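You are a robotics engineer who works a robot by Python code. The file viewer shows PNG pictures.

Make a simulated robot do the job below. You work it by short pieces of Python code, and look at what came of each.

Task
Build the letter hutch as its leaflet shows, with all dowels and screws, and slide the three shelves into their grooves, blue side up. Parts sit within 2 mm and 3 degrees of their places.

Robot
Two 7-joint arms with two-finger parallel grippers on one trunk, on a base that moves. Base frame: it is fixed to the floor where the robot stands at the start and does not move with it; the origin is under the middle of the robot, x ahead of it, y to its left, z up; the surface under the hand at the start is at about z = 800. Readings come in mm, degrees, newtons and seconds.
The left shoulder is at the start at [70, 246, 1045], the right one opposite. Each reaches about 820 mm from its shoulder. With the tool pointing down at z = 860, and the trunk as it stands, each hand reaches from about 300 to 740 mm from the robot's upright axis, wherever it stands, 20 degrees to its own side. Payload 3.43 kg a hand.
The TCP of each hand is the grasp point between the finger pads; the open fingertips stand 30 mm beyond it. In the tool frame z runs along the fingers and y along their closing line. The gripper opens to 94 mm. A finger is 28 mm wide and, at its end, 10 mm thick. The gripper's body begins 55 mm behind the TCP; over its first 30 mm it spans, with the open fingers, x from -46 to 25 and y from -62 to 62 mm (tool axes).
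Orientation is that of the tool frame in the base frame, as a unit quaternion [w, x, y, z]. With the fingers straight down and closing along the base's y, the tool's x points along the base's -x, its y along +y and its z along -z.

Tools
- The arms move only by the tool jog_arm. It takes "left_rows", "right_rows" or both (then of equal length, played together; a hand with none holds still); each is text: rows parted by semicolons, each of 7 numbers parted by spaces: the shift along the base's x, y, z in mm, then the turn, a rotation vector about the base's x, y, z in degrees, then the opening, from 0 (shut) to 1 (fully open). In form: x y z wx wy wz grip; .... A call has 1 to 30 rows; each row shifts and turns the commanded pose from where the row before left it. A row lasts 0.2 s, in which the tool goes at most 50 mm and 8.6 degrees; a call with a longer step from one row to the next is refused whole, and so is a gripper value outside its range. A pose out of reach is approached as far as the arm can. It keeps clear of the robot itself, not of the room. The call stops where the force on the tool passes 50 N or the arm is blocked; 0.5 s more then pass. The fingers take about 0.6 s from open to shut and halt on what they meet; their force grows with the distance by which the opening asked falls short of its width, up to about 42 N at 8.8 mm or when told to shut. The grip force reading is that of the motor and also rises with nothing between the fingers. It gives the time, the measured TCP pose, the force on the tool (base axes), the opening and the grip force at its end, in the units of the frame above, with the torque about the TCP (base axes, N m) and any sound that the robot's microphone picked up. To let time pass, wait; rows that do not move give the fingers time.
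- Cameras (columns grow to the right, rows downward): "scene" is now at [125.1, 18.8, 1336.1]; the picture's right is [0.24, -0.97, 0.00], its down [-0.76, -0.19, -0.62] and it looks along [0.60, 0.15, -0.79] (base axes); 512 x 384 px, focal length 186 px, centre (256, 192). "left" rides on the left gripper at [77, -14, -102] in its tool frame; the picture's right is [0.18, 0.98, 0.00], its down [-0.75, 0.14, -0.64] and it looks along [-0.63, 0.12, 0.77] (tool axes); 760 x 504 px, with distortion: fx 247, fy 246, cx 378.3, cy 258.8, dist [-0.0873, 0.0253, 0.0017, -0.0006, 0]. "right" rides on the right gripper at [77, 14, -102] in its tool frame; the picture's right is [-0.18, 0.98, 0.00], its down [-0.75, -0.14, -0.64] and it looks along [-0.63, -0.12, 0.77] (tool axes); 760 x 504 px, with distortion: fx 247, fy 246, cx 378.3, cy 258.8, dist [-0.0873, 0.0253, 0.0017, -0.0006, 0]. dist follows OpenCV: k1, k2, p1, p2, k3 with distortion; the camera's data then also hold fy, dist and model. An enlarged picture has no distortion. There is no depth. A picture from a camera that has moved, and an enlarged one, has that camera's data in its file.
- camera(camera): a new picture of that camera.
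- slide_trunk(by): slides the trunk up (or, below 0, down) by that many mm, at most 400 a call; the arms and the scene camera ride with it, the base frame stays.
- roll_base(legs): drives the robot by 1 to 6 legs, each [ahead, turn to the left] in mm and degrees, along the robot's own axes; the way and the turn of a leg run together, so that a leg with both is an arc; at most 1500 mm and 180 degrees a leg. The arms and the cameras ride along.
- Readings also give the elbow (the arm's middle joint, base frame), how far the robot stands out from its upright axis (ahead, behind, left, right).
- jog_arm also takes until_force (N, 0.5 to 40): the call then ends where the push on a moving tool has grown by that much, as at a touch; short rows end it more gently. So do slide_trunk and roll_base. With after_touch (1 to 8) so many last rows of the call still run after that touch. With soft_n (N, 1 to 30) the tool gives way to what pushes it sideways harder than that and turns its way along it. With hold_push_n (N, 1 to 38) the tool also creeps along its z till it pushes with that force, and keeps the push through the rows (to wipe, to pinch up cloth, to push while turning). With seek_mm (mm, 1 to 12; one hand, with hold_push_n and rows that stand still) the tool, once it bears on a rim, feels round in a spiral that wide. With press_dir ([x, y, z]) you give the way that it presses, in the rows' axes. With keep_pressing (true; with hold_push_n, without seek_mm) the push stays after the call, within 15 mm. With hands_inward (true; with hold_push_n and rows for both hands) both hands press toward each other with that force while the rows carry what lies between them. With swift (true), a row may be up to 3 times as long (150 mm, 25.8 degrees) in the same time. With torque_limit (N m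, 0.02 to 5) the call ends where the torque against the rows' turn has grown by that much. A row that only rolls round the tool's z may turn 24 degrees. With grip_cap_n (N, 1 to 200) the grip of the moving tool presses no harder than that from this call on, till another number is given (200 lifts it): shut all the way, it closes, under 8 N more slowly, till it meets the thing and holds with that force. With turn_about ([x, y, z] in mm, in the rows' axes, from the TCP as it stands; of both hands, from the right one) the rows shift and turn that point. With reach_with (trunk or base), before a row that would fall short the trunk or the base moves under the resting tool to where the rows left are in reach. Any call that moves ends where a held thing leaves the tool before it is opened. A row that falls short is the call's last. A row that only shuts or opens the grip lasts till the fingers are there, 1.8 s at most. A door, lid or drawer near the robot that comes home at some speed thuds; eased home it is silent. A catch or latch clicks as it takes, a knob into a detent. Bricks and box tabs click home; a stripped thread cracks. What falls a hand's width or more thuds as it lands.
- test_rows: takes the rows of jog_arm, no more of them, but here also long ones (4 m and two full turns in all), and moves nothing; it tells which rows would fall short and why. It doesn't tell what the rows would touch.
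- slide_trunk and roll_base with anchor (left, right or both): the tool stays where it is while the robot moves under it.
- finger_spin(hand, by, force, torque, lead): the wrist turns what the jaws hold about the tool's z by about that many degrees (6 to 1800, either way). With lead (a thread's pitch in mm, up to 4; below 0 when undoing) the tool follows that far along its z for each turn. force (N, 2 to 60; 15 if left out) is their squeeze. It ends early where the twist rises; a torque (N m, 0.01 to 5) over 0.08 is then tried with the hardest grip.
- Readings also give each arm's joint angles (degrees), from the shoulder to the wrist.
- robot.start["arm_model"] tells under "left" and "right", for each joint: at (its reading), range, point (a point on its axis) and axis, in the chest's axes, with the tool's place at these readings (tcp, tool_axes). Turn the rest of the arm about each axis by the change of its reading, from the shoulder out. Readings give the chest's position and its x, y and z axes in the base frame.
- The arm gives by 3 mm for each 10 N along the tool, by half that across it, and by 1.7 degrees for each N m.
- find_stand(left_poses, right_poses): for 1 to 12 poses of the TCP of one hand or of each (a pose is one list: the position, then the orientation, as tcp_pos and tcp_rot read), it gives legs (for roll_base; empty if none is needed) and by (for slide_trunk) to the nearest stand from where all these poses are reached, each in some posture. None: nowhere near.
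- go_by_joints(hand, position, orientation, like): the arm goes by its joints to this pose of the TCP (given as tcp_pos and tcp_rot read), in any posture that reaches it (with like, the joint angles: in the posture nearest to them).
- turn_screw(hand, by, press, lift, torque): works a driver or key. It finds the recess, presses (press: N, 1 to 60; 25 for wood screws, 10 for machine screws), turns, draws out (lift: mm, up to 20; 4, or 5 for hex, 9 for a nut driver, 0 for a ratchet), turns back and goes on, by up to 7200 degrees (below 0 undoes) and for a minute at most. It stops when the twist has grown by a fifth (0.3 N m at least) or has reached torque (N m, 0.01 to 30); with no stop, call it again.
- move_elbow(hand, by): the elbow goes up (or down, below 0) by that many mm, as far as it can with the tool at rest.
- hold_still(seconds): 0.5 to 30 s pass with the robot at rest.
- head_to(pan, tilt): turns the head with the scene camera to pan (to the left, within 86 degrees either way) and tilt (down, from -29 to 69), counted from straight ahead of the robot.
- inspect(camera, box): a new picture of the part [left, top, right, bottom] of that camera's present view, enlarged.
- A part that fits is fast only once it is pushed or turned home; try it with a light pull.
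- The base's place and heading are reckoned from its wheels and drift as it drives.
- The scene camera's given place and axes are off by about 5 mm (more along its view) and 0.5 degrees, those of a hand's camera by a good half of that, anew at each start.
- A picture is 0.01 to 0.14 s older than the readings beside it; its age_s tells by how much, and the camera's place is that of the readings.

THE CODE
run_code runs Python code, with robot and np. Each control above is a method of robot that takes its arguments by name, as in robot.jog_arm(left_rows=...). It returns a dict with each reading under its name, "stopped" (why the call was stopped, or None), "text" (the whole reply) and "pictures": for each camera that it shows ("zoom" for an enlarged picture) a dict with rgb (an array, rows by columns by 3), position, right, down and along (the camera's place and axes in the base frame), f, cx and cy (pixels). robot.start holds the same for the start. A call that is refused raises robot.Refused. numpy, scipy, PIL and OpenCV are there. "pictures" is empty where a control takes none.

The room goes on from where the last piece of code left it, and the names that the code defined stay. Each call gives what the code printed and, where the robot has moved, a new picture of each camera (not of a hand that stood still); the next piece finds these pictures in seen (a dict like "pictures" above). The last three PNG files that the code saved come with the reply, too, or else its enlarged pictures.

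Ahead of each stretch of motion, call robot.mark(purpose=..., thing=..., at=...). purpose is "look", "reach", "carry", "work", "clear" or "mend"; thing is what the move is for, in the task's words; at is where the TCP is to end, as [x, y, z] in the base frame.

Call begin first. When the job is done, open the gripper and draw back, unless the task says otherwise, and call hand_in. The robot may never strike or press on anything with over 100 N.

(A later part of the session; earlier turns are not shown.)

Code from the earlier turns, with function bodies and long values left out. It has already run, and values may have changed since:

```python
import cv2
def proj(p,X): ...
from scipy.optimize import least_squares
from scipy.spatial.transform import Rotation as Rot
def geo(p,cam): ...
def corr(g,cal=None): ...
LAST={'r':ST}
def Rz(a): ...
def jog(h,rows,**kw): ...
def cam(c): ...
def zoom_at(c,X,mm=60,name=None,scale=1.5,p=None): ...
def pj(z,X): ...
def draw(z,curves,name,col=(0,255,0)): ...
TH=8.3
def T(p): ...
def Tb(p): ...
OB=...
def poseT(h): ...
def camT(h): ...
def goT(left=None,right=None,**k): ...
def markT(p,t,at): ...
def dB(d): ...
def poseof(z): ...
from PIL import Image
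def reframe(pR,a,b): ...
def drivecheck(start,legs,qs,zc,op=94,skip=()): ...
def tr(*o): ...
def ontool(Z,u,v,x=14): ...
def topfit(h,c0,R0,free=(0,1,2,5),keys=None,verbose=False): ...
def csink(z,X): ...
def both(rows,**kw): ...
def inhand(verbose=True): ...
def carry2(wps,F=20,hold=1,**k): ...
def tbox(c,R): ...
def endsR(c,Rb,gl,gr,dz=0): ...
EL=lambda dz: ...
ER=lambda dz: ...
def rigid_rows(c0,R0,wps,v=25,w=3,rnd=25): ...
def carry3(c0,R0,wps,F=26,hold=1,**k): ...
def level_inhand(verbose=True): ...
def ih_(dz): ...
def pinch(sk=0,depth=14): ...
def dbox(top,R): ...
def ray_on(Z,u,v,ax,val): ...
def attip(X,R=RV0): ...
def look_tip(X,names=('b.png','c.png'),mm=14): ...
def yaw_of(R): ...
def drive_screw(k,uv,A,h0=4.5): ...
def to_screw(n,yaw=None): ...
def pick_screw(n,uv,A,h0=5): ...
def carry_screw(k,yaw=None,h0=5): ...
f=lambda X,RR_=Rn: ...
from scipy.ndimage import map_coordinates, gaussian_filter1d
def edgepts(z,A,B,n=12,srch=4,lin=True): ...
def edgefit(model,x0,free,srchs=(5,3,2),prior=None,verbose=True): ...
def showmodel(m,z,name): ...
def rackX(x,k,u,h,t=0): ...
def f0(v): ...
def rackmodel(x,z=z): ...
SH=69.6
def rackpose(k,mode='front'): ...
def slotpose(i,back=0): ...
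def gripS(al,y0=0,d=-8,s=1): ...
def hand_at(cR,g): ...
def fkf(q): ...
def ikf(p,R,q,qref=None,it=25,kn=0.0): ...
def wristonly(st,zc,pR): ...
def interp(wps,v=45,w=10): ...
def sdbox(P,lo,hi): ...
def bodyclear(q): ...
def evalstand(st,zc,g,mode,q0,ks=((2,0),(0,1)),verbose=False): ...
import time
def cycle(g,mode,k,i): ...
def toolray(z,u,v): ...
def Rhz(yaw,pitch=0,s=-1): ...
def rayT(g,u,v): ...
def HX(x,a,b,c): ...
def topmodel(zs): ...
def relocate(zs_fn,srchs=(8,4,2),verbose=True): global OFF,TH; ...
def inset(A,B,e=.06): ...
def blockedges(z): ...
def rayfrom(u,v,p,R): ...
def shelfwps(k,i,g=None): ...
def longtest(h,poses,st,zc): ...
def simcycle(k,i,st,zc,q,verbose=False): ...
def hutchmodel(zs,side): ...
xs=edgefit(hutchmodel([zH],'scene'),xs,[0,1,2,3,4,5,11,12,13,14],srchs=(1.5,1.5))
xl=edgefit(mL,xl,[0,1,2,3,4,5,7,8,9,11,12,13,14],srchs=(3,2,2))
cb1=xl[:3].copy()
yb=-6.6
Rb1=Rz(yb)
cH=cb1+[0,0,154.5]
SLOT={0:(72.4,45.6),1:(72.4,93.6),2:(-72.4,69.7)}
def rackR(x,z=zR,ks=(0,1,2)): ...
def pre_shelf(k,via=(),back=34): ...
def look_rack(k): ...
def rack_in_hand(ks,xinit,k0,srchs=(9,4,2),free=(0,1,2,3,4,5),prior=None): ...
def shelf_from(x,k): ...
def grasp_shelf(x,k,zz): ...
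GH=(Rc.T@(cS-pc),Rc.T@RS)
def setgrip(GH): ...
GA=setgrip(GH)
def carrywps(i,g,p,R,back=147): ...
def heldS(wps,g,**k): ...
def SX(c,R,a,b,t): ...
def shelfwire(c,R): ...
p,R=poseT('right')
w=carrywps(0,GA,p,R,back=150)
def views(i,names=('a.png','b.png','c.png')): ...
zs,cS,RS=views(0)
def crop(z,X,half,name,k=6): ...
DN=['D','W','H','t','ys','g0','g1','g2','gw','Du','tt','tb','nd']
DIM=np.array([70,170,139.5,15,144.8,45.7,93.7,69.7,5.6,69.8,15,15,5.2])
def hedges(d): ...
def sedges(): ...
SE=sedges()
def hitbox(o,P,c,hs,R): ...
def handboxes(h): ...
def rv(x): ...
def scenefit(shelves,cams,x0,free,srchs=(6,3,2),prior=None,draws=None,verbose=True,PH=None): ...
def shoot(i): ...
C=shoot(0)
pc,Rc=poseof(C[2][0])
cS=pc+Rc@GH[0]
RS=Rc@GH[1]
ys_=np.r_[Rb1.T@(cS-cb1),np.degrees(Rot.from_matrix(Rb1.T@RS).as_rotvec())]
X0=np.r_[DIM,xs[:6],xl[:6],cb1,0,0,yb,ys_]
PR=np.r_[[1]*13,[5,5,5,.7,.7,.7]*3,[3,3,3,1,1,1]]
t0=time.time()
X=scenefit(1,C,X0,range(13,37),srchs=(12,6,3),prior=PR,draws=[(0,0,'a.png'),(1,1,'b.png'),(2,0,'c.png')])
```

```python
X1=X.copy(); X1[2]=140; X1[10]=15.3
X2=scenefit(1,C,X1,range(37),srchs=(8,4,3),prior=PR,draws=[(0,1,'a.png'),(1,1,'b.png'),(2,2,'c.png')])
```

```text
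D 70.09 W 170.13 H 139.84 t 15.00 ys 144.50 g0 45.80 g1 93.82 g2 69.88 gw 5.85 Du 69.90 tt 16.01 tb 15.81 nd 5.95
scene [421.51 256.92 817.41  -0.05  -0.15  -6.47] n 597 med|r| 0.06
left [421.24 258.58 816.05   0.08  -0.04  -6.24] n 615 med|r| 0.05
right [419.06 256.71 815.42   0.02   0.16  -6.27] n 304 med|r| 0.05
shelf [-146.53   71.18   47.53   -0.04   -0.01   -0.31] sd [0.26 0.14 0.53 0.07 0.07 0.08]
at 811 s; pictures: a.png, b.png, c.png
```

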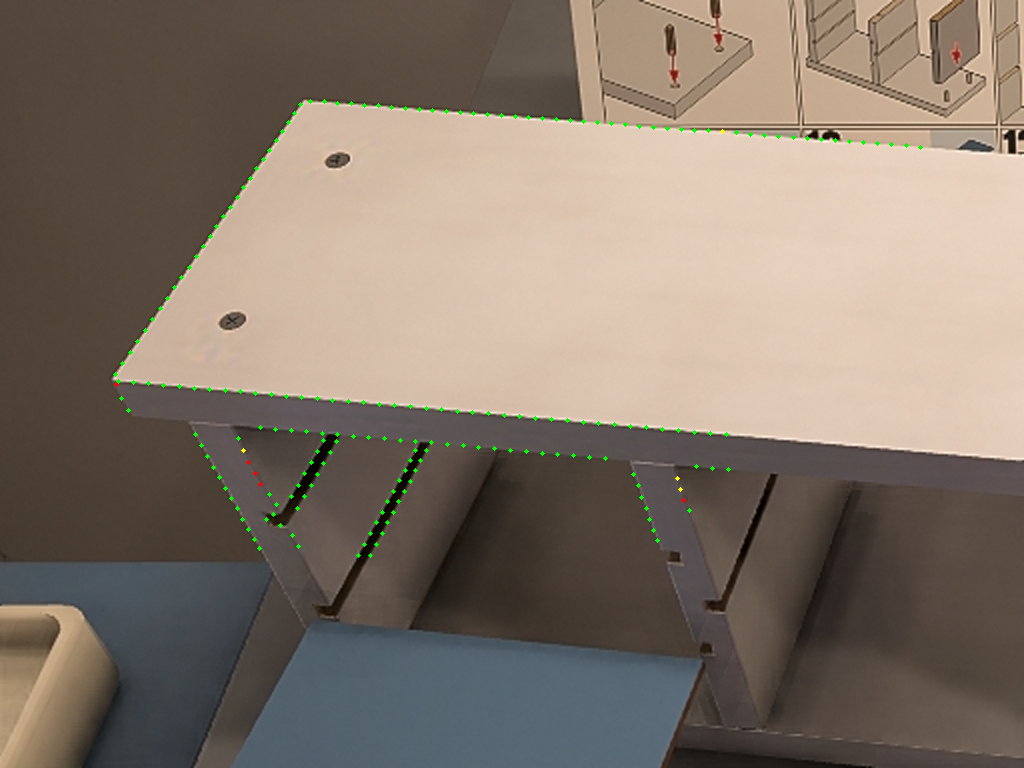

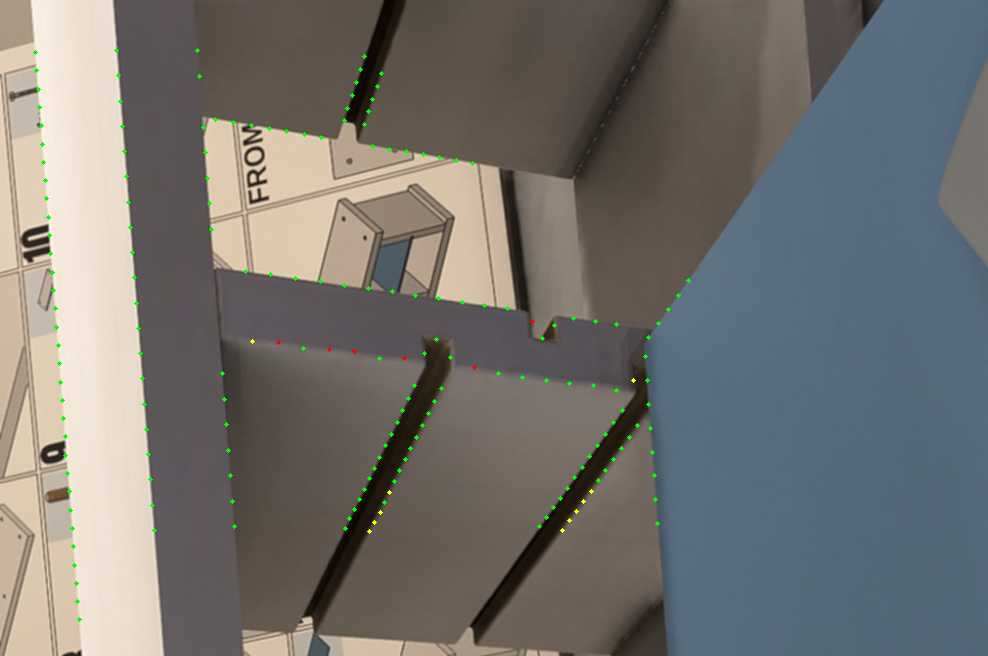

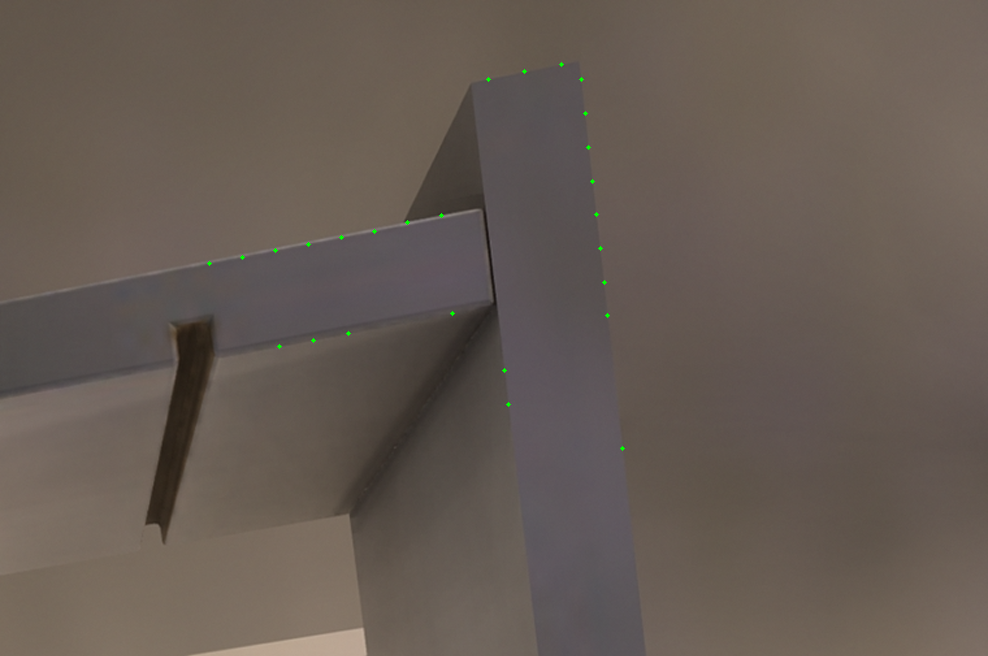

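```python
DIM=X2[:13].copy(); SLOT={0:(DIM[4]/2,DIM[5]),1:(DIM[4]/2,DIM[6]),2:(-DIM[4]/2,DIM[7])}
def sethutch(X):
    global cb1,Rb1,yb,cH
    cb1=X[25:28].copy(); yb=float(X[30]); Rb1=Rz(yb); cH=cb1+[0,0,156]; OB['hutch']=(cb1+[0,0,70],np.array([70,170,86.]),Rb1)
sethutch(X2)
def corr_row(X,i,a,j=0,dz=0):
    """the TCP step (base axes) that puts shelf j square on slot i with its centre at depth a"""
    y=X[31+6*j:37+6*j]; Rh=rv(X[28:31]); ch=X[25:28]; pc,Rc=camT('right')
    cS=ch+Rh@y[:3]; dR=Rh@rv(y[3:]).T@Rh.T; cN=ch+Rh@np.array([a,SLOT[i][0],SLOT[i][1]+dz])
    return np.r_[dB(cN+dR@(pc-cS)-pc),dB(np.degrees(Rot.from_matrix(dR).as_rotvec()))]
def refit(X,i,pc0,draws=(),srchs=(6,3),n=1,extra=None):
    """fit again after the right hand has moved from pose pc0"""
    global GH
    C=shoot(i); pc,Rc=poseof(C[2][0]); Y=X.copy(); Rh=rv(X[28:31]); ch=X[25:28]
    if pc0 is not None:
        y=X[31:37]; cS=ch+Rh@y[:3]; RS=Rh@rv(y[3:]); dR=Rc@pc0[1].T; cS=pc+dR@(cS-pc0[0]); RS=dR@RS
        Y[31:37]=np.r_[Rh.T@(cS-ch),np.degrees(Rot.from_matrix(Rh.T@RS).as_rotvec())]; print('predicted',Y[31:37].round(2))
    n=(len(Y)-31)//6; pr=np.r_[[1]*13,[2,2,2,.3,.3,.3]*2,[4,4,4,.7,.7,.7],[3,3,3,1,1,1]*n]
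    Y=scenefit(n,C,Y,range(13,len(Y)),srchs=srchs,prior=pr,draws=draws); print('off slot',(Y[32:34]-SLOT[i]).round(2)); return Y,(pc,Rc)
pc0=camT('right'); row=corr_row(X2,0,-142.5); print(row)
r=jog('right',[[*(row*.6),0],[*(row*.4),0],[0]*7,[0]*7])
X3,pc0=refit(X2,0,pc0,draws=[(0,0,'a.png'),(1,1,'b.png')])
```

```text
[ 4.14  0.75 -1.74  0.04  0.01  0.31]
t 811.6 stopped: None
  right [145.6 356.8 863. ] z [0.805, 0.593, 0.001] y [-0.003, 0.001, 1.0] F [-0.8, 0.0, -1.1] [0.05, 0.33, -0.42] T [0.02, 0.04, -0.01] open 2.9 gf 42.4 q [48, -9, 79, 70, -69, 86, -9] elb [69, -65, 970]
   {'stops so far': '1, the hardest at 86 N'}
predicted [-141.49   72.05   47.94   -0.04   -0.17   -0.25]
D 70.09 W 170.13 H 139.84 t 15.00 ys 144.50 g0 45.80 g1 93.82 g2 69.88 gw 5.85 Du 69.90 tt 16.01 tb 15.81 nd 5.95
scene [421.47 256.96 817.42  -0.06  -0.17  -6.47] n 606 med|r| 0.05
left [421.24 258.59 816.01   0.08  -0.03  -6.23] n 596 med|r| 0.05
right [419.55 256.41 817.24  -0.     0.04  -6.29] n 310 med|r| 0.06
shelf [-141.77   72.33   46.43   -0.05   -0.04   -0.23] sd [0.16 0.1  0.12 0.06 0.06 0.09]
off slot [0.08 0.63]
at 812 s; pictures: scene, right, a.png, b.png
```

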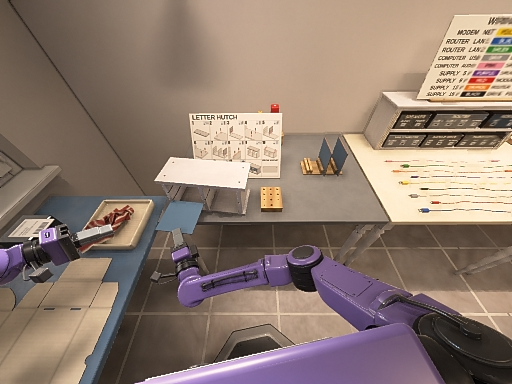

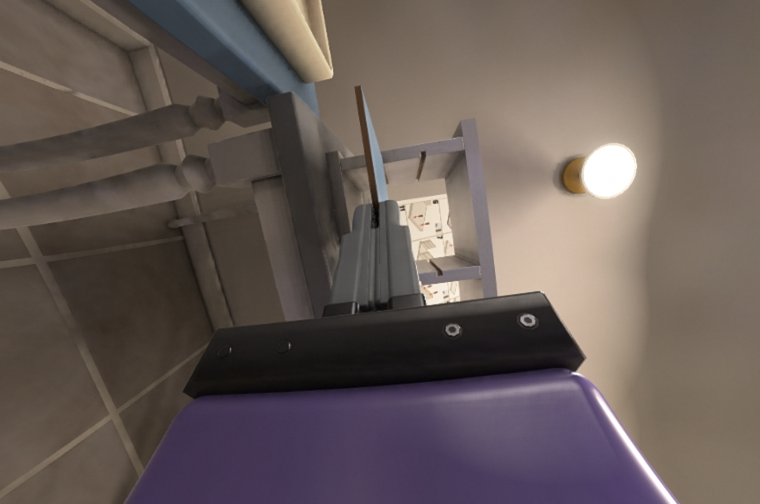

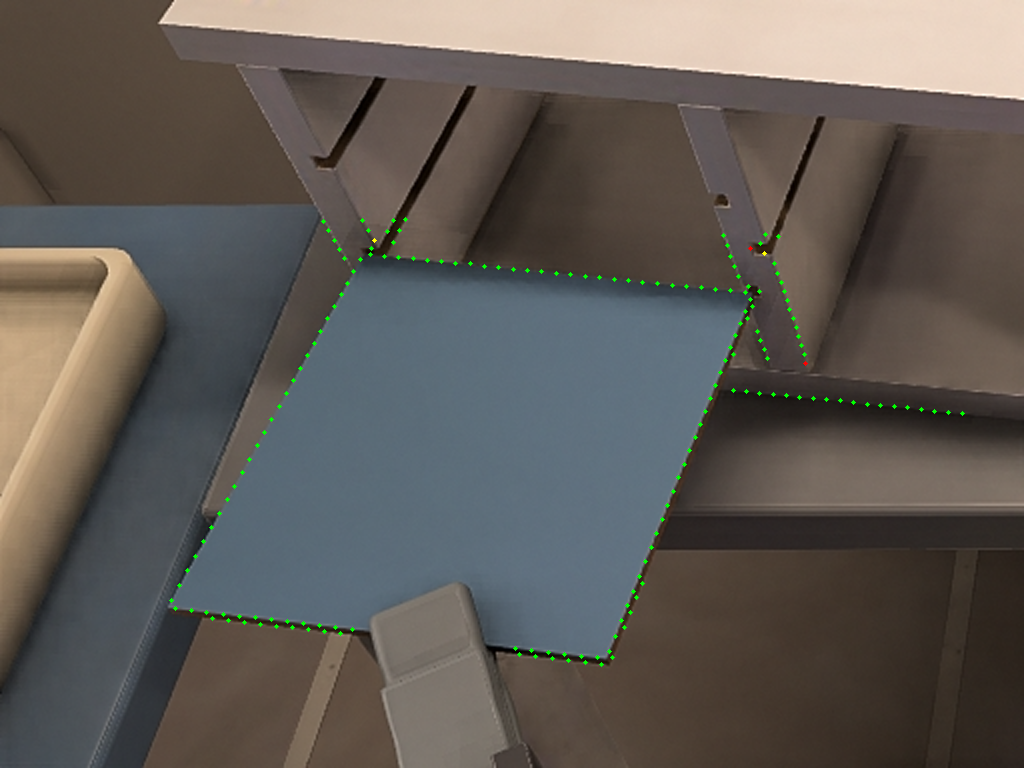

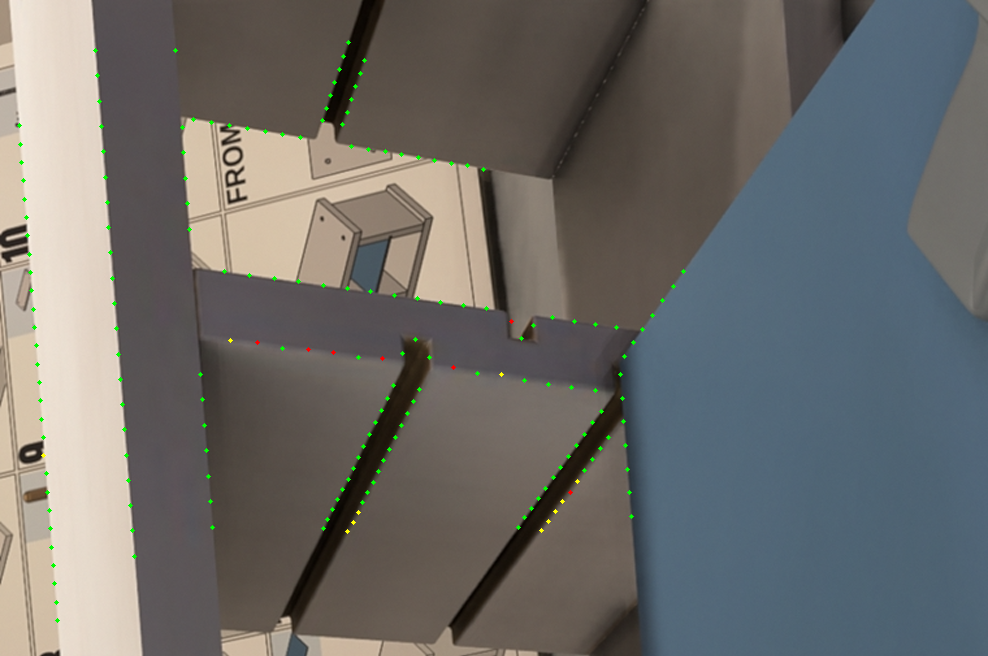

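```python
markT('work','shelf',hand_at(slotpose(0,0),GA)[0])
row=corr_row(X3,0,X3[31]+0.5); u=dB(rv(X3[28:31])[:,0]*[1,1,0]); print(row,u)
rows=[[*row,0],[*(u*.5),0,0,0,0]]+[[*(u*1.5),0,0,0,0]]*4+[[*(u*3),0,0,0,0]]*6+[[0]*7]*2
r=jog('right',rows,until_force=3)
X4,pc0=refit(X3,0,pc0,draws=[(0,0,'a.png'),(1,1,'b.png')])
```

```text
[ 0.61 -0.4  -0.58  0.05  0.04  0.23] [1.   0.03 0.  ]
t 813.7 stopped: stopped in row 8 (right hand): the force on the tool changed by as much as was asked; the commanded pose now lies on the row's line, as far along as the tool got
  right [151.3 358.5 861.1] z [0.799, 0.601, -0.003] y [0.001, 0.003, 1.0] F [0.3, 0.1, -0.6]  T [0.0, 0.07, -0.01] open 2.9 gf 42.1 q [49, -9, 79, 70, -68, 84, -8] elb [72, -67, 969]
   {'stops so far': '1, the hardest at 86 N'}
predicted [-135.13   72.37   44.18   -0.15    0.18    0.23]
D 70.09 W 170.13 H 139.84 t 15.00 ys 144.50 g0 45.80 g1 93.82 g2 69.88 gw 5.85 Du 69.90 tt 16.01 tb 15.81 nd 5.95
scene [423.99 256.85 817.45  -0.05  -0.19  -7.28] n 607 med|r| 0.05
left [423.71 258.42 816.12   0.08  -0.07  -7.05] n 589 med|r| 0.05
right [422.17 256.83 815.71   0.12   0.03  -6.3 ] n 194 med|r| 0.13
shelf [-139.19   71.1    45.68   -0.17    0.14    1.12] sd [0.17 0.1  0.13 0.07 0.07 0.08]
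off slot [-1.15 -0.12]
at 814 s; pictures: scene, right, a.png, b.png
```

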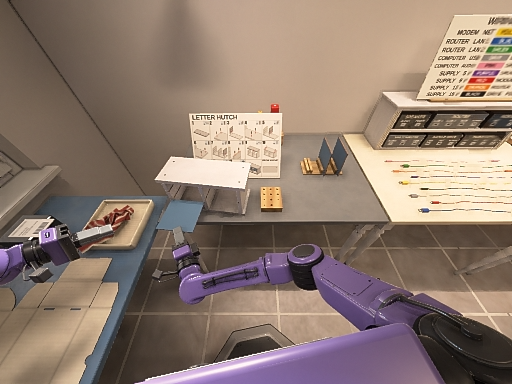

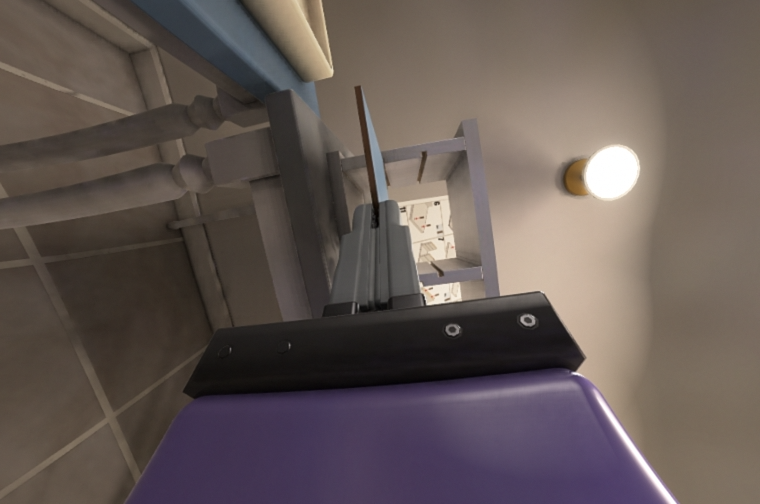

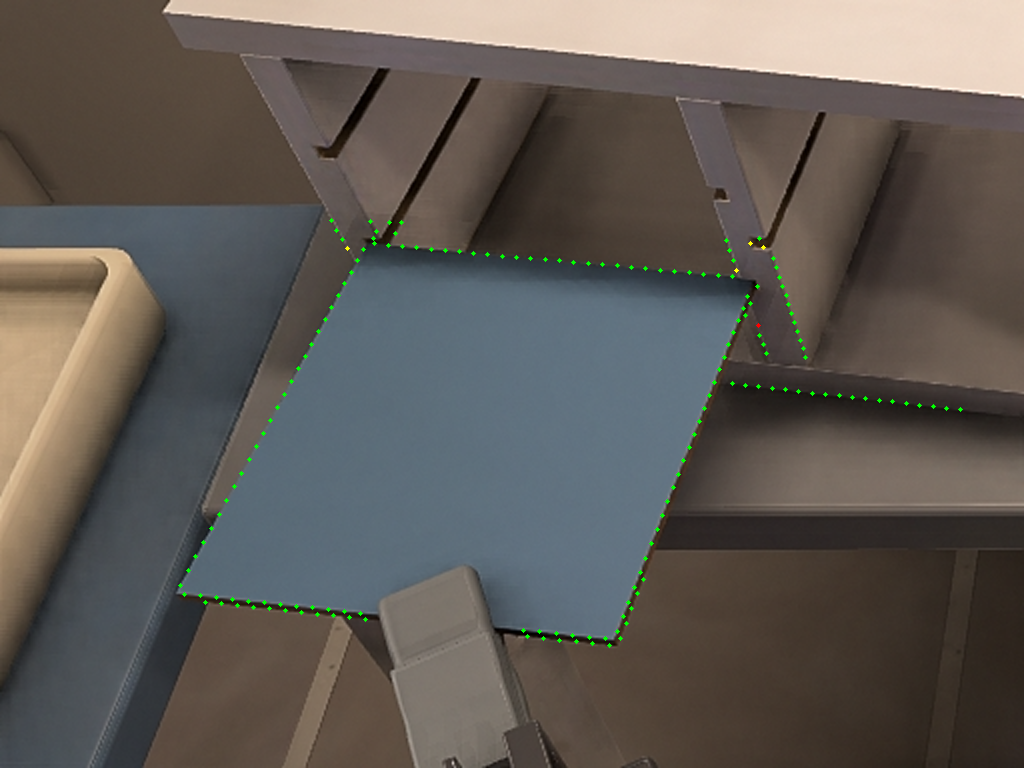

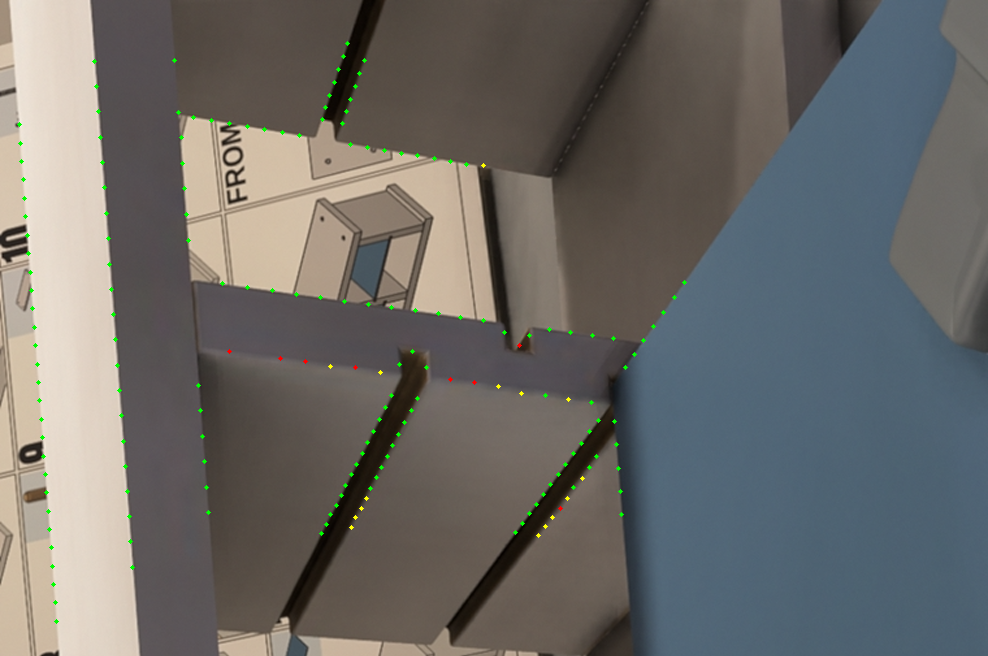

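```python
def corners(X,i,j=0):
    y=X[31+6*j:37+6*j]; R=rv(y[3:]); 
    for n,a,b in(('leadL',1,1),('leadR',1,-1),('nearL',-1,1),('nearR',-1,-1)):
        P=y[:3]+R@np.array([a*SH,b*SH,0]); print(n,'in %.2f'%(P[0]+69.9),'side %.2f'%(P[1]-SLOT[i][0]-b*SH),'up %.2f'%(P[2]-SLOT[i][1]),end=' | ')
    print()
def fixright(X):
    X=X.copy(); X[28:31]=X[22:25]; X[25:28]=X[19:22]+[-2,-2,0]; return X
X4[28:31]=X4[22:25]; corners(X4,0)
def hstep(X,a,b,c,yaw=0,pitch=0,roll=0,about=None):
    Rh=Rz(X[24]); d=Rh@np.array([a,b,c],float); w=Rh@np.array([roll,pitch,yaw],float)
    if about is not None: d=d+np.cross(np.radians(w),-(Rh@np.array(about,float)))
    return [*dB(d),*dB(w),0]
markT('mend','shelf',poseT('right')[0])
r=jog('right',[hstep(X4,0.5,-0.6,0.2),hstep(X4,0,-0.6,0.1),[0]*7,[0]*7])
X5,pc0=refit(X4,0,None,srchs=(10,5,3),draws=[(2,0,'c.png')]); corners(X5,0)
```

```text
leadL in -1.06 side 0.19 up -0.50 | leadR in 1.65 side 0.22 up -0.09 | nearL in -140.23 side -2.52 up -0.16 | nearR in -137.52 side -2.49 up 0.26 | 
t 814.5 stopped: None
  right [153.1 356.4 862.7] z [0.798, 0.602, -0.002] y [-0.0, 0.003, 1.0] F [0.6, -0.8, -0.7] [-0.35, 0.06, -0.82] T [-0.05, 0.03, 0.06] open 2.9 gf 42.3 q [49, -9, 79, 70, -68, 84, -8] elb [72, -71, 971]
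   {'stops so far': '1, the hardest at 86 N'}
D 70.09 W 170.13 H 139.84 t 15.00 ys 144.50 g0 45.80 g1 93.82 g2 69.88 gw 5.85 Du 69.90 tt 16.01 tb 15.81 nd 5.95
scene [424.07 256.86 817.38  -0.06  -0.18  -7.29] n 598 med|r| 0.05
left [423.73 258.44 816.02   0.08  -0.03  -7.06] n 587 med|r| 0.05
right [421.96 256.03 816.52  -0.02   0.13  -7.09] n 315 med|r| 0.07
shelf [-138.26   70.16   45.82   -0.09    0.06    1.26] sd [0.16 0.1  0.11 0.07 0.06 0.08]
off slot [-2.09  0.02]
leadL in -0.31 side -0.58 up -0.15 | leadR in 2.76 side -0.55 up 0.06 | nearL in -139.47 side -3.64 up -0.01 | nearR in -136.41 side -3.61 up 0.20 |
at 815 s; pictures: scene, c.png
```

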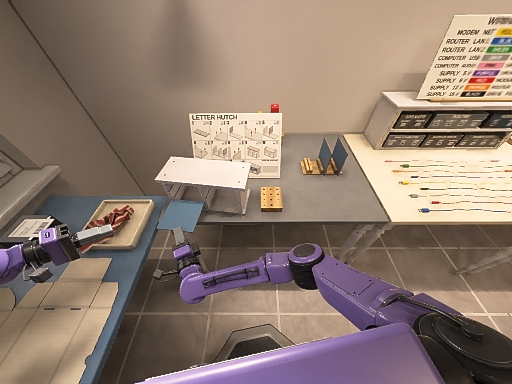

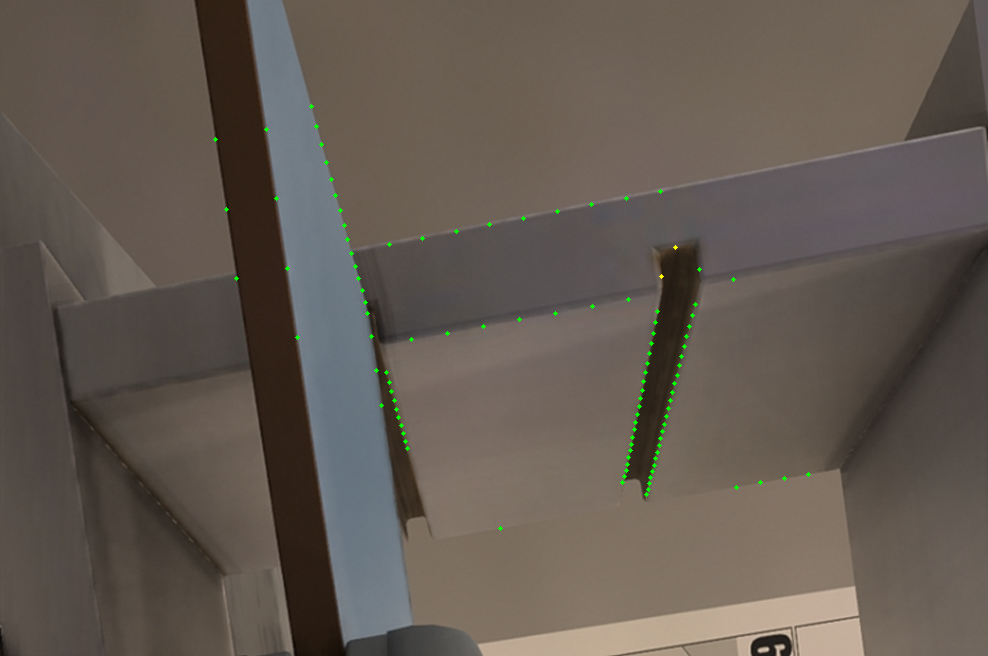

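```python
markT('work','shelf',hand_at(slotpose(0,0),GA)[0])
r=jog('right',[hstep(X5,0.8,-0.1,0)]*3+[hstep(X5,1.5,0,0)]*3+[[0]*7]*2,until_force=2)
Y=X5.copy(); Y[31]+=5 if not r['stopped'] else 2
X6,pc0=refit(Y,0,None,srchs=(10,5,3),draws=[(0,0,'a.png'),(2,0,'c.png')]); corners(X6,0)
```

```text
t 816.5 stopped: None
  right [159.3 356.3 862.5] z [0.796, 0.606, -0.004] y [0.002, 0.004, 1.0] F [-0.2, 1.5, -0.6] [-0.19, 1.05, -0.5] T [-0.04, 0.05, 0.2] open 2.9 gf 41.6 q [49, -8, 79, 70, -67, 83, -7] elb [73, -68, 971]
   {'stops so far': '1, the hardest at 86 N'}
D 70.09 W 170.13 H 139.84 t 15.00 ys 144.50 g0 45.80 g1 93.82 g2 69.88 gw 5.85 Du 69.90 tt 16.01 tb 15.81 nd 5.95
scene [424.01 256.81 817.45  -0.05  -0.16  -7.28] n 593 med|r| 0.05
left [421.86 257.26 816.35  -0.     0.06  -7.19] n 584 med|r| 0.05
right [421.76 256.12 815.95  -0.1    0.21  -7.08] n 315 med|r| 0.06
shelf [-132.19   70.25   45.8    -0.14    0.19    1.3 ] sd [0.16 0.11 0.11 0.07 0.06 0.08]
off slot [-2. -0.]
leadL in 5.72 side -0.44 up -0.40 | leadR in 8.87 side -0.40 up -0.07 | nearL in -133.45 side -3.59 up 0.07 | nearR in -130.29 side -3.56 up 0.40 |
at 816 s; pictures: scene, right, a.png, c.png
```

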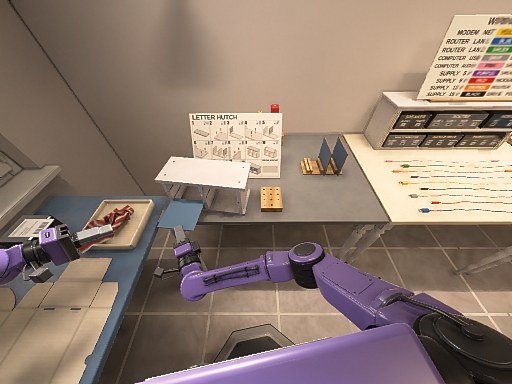

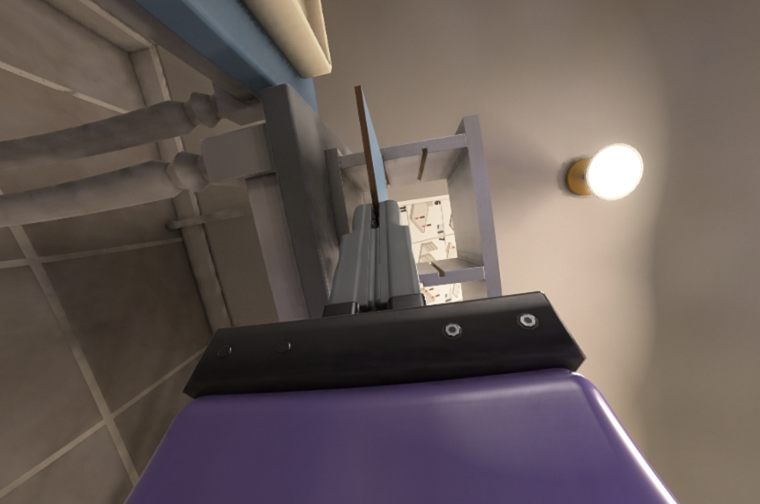

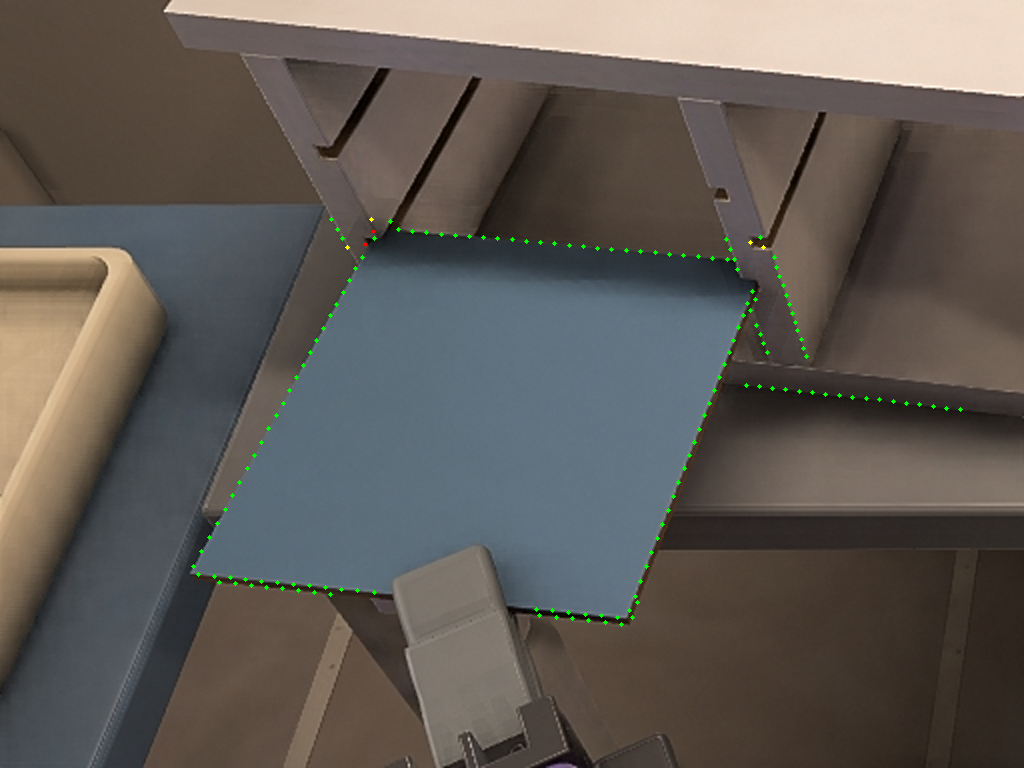

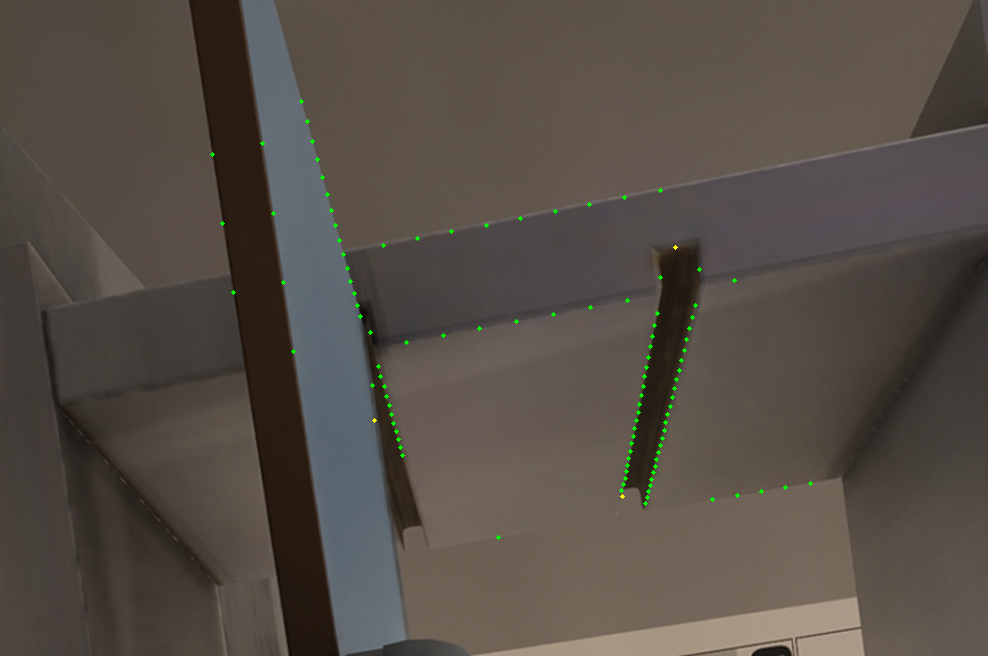

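```python
rows=[hstep(X6,2.5,1.0,0,yaw=-0.26,pitch=-0.04,roll=0.03)]*4+[hstep(X6,5,0,0)]*10+[[0]*7]*2
r=jog('right',rows,until_force=2.5)
def refit2(X,i,pc0,**k):
    Y=X.copy(); Y[28:31]=[0,0,X[30]]
    return refit(Y,i,pc0,**k)
X7,pc0=refit2(X6,0,pc0,srchs=(12,6,3),draws=[(0,0,'a.png'),(1,1,'b.png')]); corners(X7,0)
```

```text
t 819.8 stopped: None
  right [220.1 360.9 862.7] z [0.81, 0.586, 0.003] y [-0.001, -0.004, 1.0] F [0.3, 0.1, -0.6] [-0.47, 0.12, -1.28] T [-0.08, 0.1, 0.03] open 2.9 gf 42.2 q [53, -9, 80, 61, -63, 75, 0] elb [83, -60, 985]
   {'stops so far': '1, the hardest at 86 N'}
predicted [-71.9   72.55  45.69   0.24  -0.06   0.07]
D 70.09 W 170.13 H 139.84 t 15.00 ys 144.50 g0 45.80 g1 93.82 g2 69.88 gw 5.85 Du 69.90 tt 16.01 tb 15.81 nd 5.95
scene [423.95 256.82 817.36  -0.05  -0.15  -7.25] n 526 med|r| 0.06
left [422.02 257.14 816.24  -0.01   0.07  -7.18] n 494 med|r| 0.06
right [420.69 257.17 815.58  -0.07   0.18  -7.01] n 268 med|r| 0.05
shelf [-70.53  71.92  46.11   0.16   0.08   0.  ] sd [0.18 0.15 0.09 0.07 0.06 0.14]
off slot [-0.33  0.3 ]
leadL in 68.96 side -0.33 up 0.40 | leadR in 68.97 side -0.33 up 0.01 | nearL in -70.24 side -0.34 up 0.60 | nearR in -70.23 side -0.34 up 0.21 |
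at 820 s; pictures: scene, right, a.png, b.png
```

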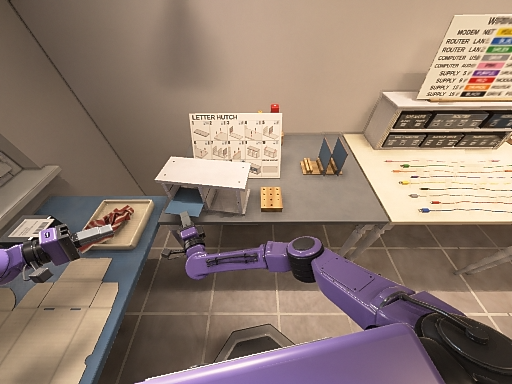

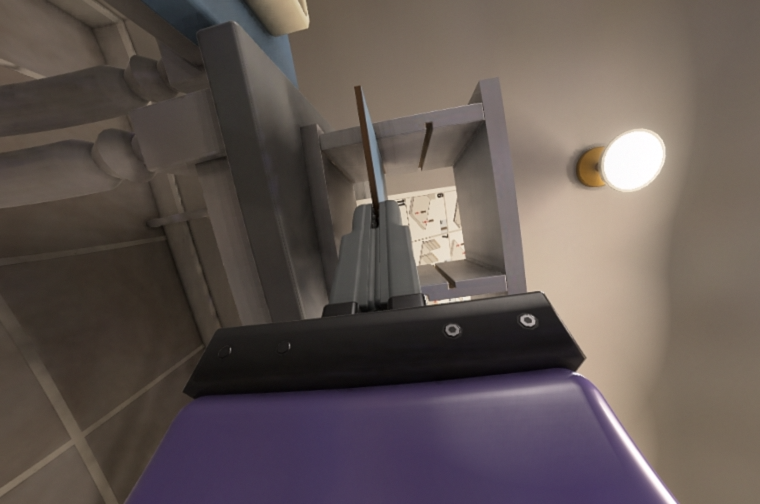

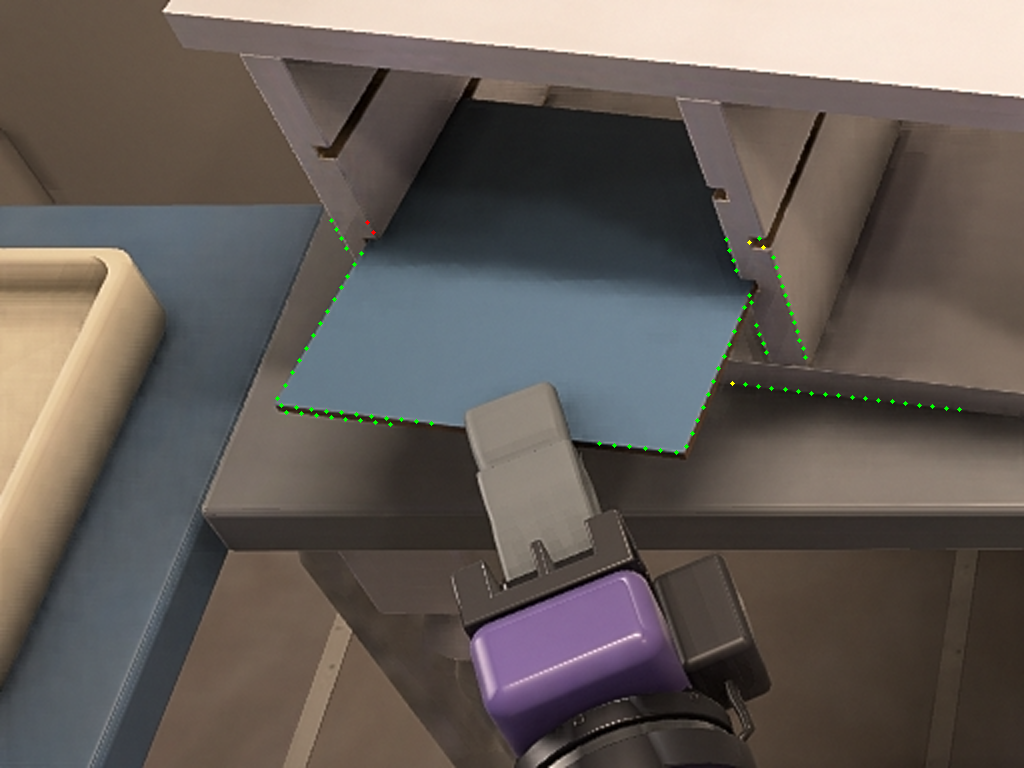

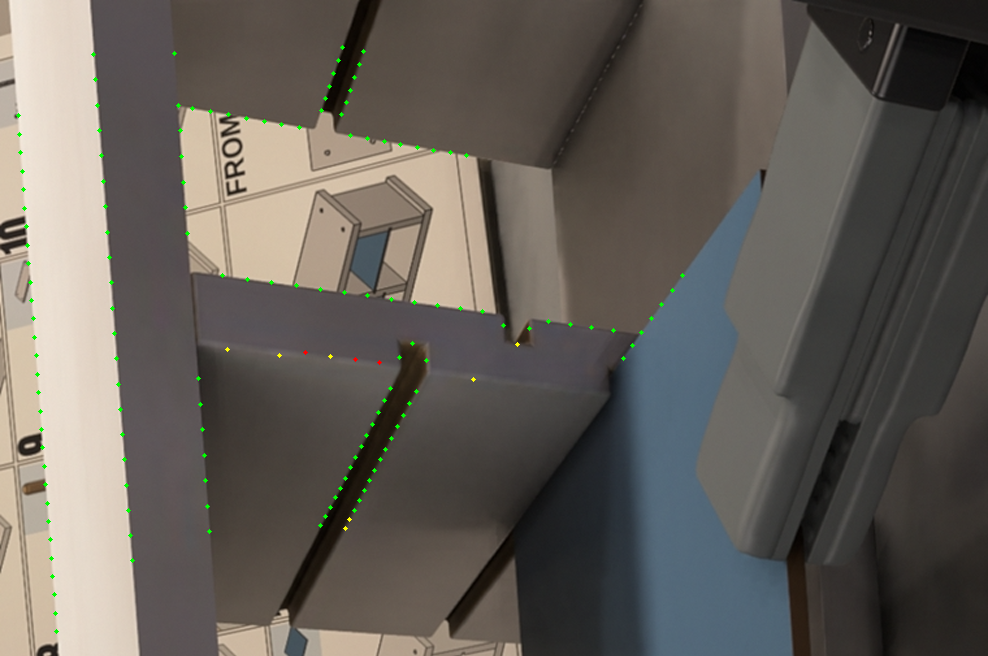

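```python
def slide_rows(X,dist,b=0,c=0,yaw=0,pitch=0,roll=0,step=5):
    tail=[3,2,1]; n=int(np.ceil((dist-6)/step)); s=(dist-6)/n
    return [hstep(X,s,b/n,c/n,yaw/n,pitch/n,roll/n) for _ in range(n)]+[hstep(X,t,0,0) for t in tail]+[[0]*7]*2
r=jog('right',slide_rows(X7,70.0,b=0.2,c=-0.5,roll=-0.1),until_force=3)
X8,pc0=refit2(X7,0,pc0,srchs=(12,6,3),draws=[(0,0,'a.png'),(1,1,'b.png'),(2,0,'c.png')]); corners(X8,0)
```

```text
t 823.6 stopped: None
  right [289.6 363.  862.1] z [0.811, 0.585, 0.006] y [-0.003, -0.006, 1.0] F [-0.1, 0.3, -1.3] [-0.06, 0.09, -0.97] T [0.0, 0.03, -0.03] open 2.9 gf 42.3 q [56, -11, 82, 48, -61, 63, 11] elb [89, -52, 998]
   {'stops so far': '1, the hardest at 86 N'}
predicted [ 0.42 70.87 46.52  0.42 -0.   -0.09]
D 70.09 W 170.13 H 139.84 t 15.00 ys 144.50 g0 45.80 g1 93.82 g2 69.88 gw 5.85 Du 69.90 tt 16.01 tb 15.81 nd 5.95
scene [423.86 256.92 817.5   -0.04  -0.14  -7.23] n 507 med|r| 0.08
left [422.02 257.17 816.35  -0.01   0.07  -7.19] n 452 med|r| 0.06
right [421.37 257.67 815.97   0.36   0.05  -7.58] n 97 med|r| 0.07
shelf [-0.68 71.14 45.77  0.24 -0.17 -0.26] sd [0.37 0.43 0.2  0.35 0.16 0.36]
off slot [-1.11 -0.03]
leadL in 139.13 side -1.42 up 0.47 | leadR in 138.51 side -1.42 up -0.12 | nearL in -0.07 side -0.80 up 0.06 | nearR in -0.69 side -0.79 up -0.53 |
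at 824 s; pictures: scene, right, a.png, b.png, c.png
```

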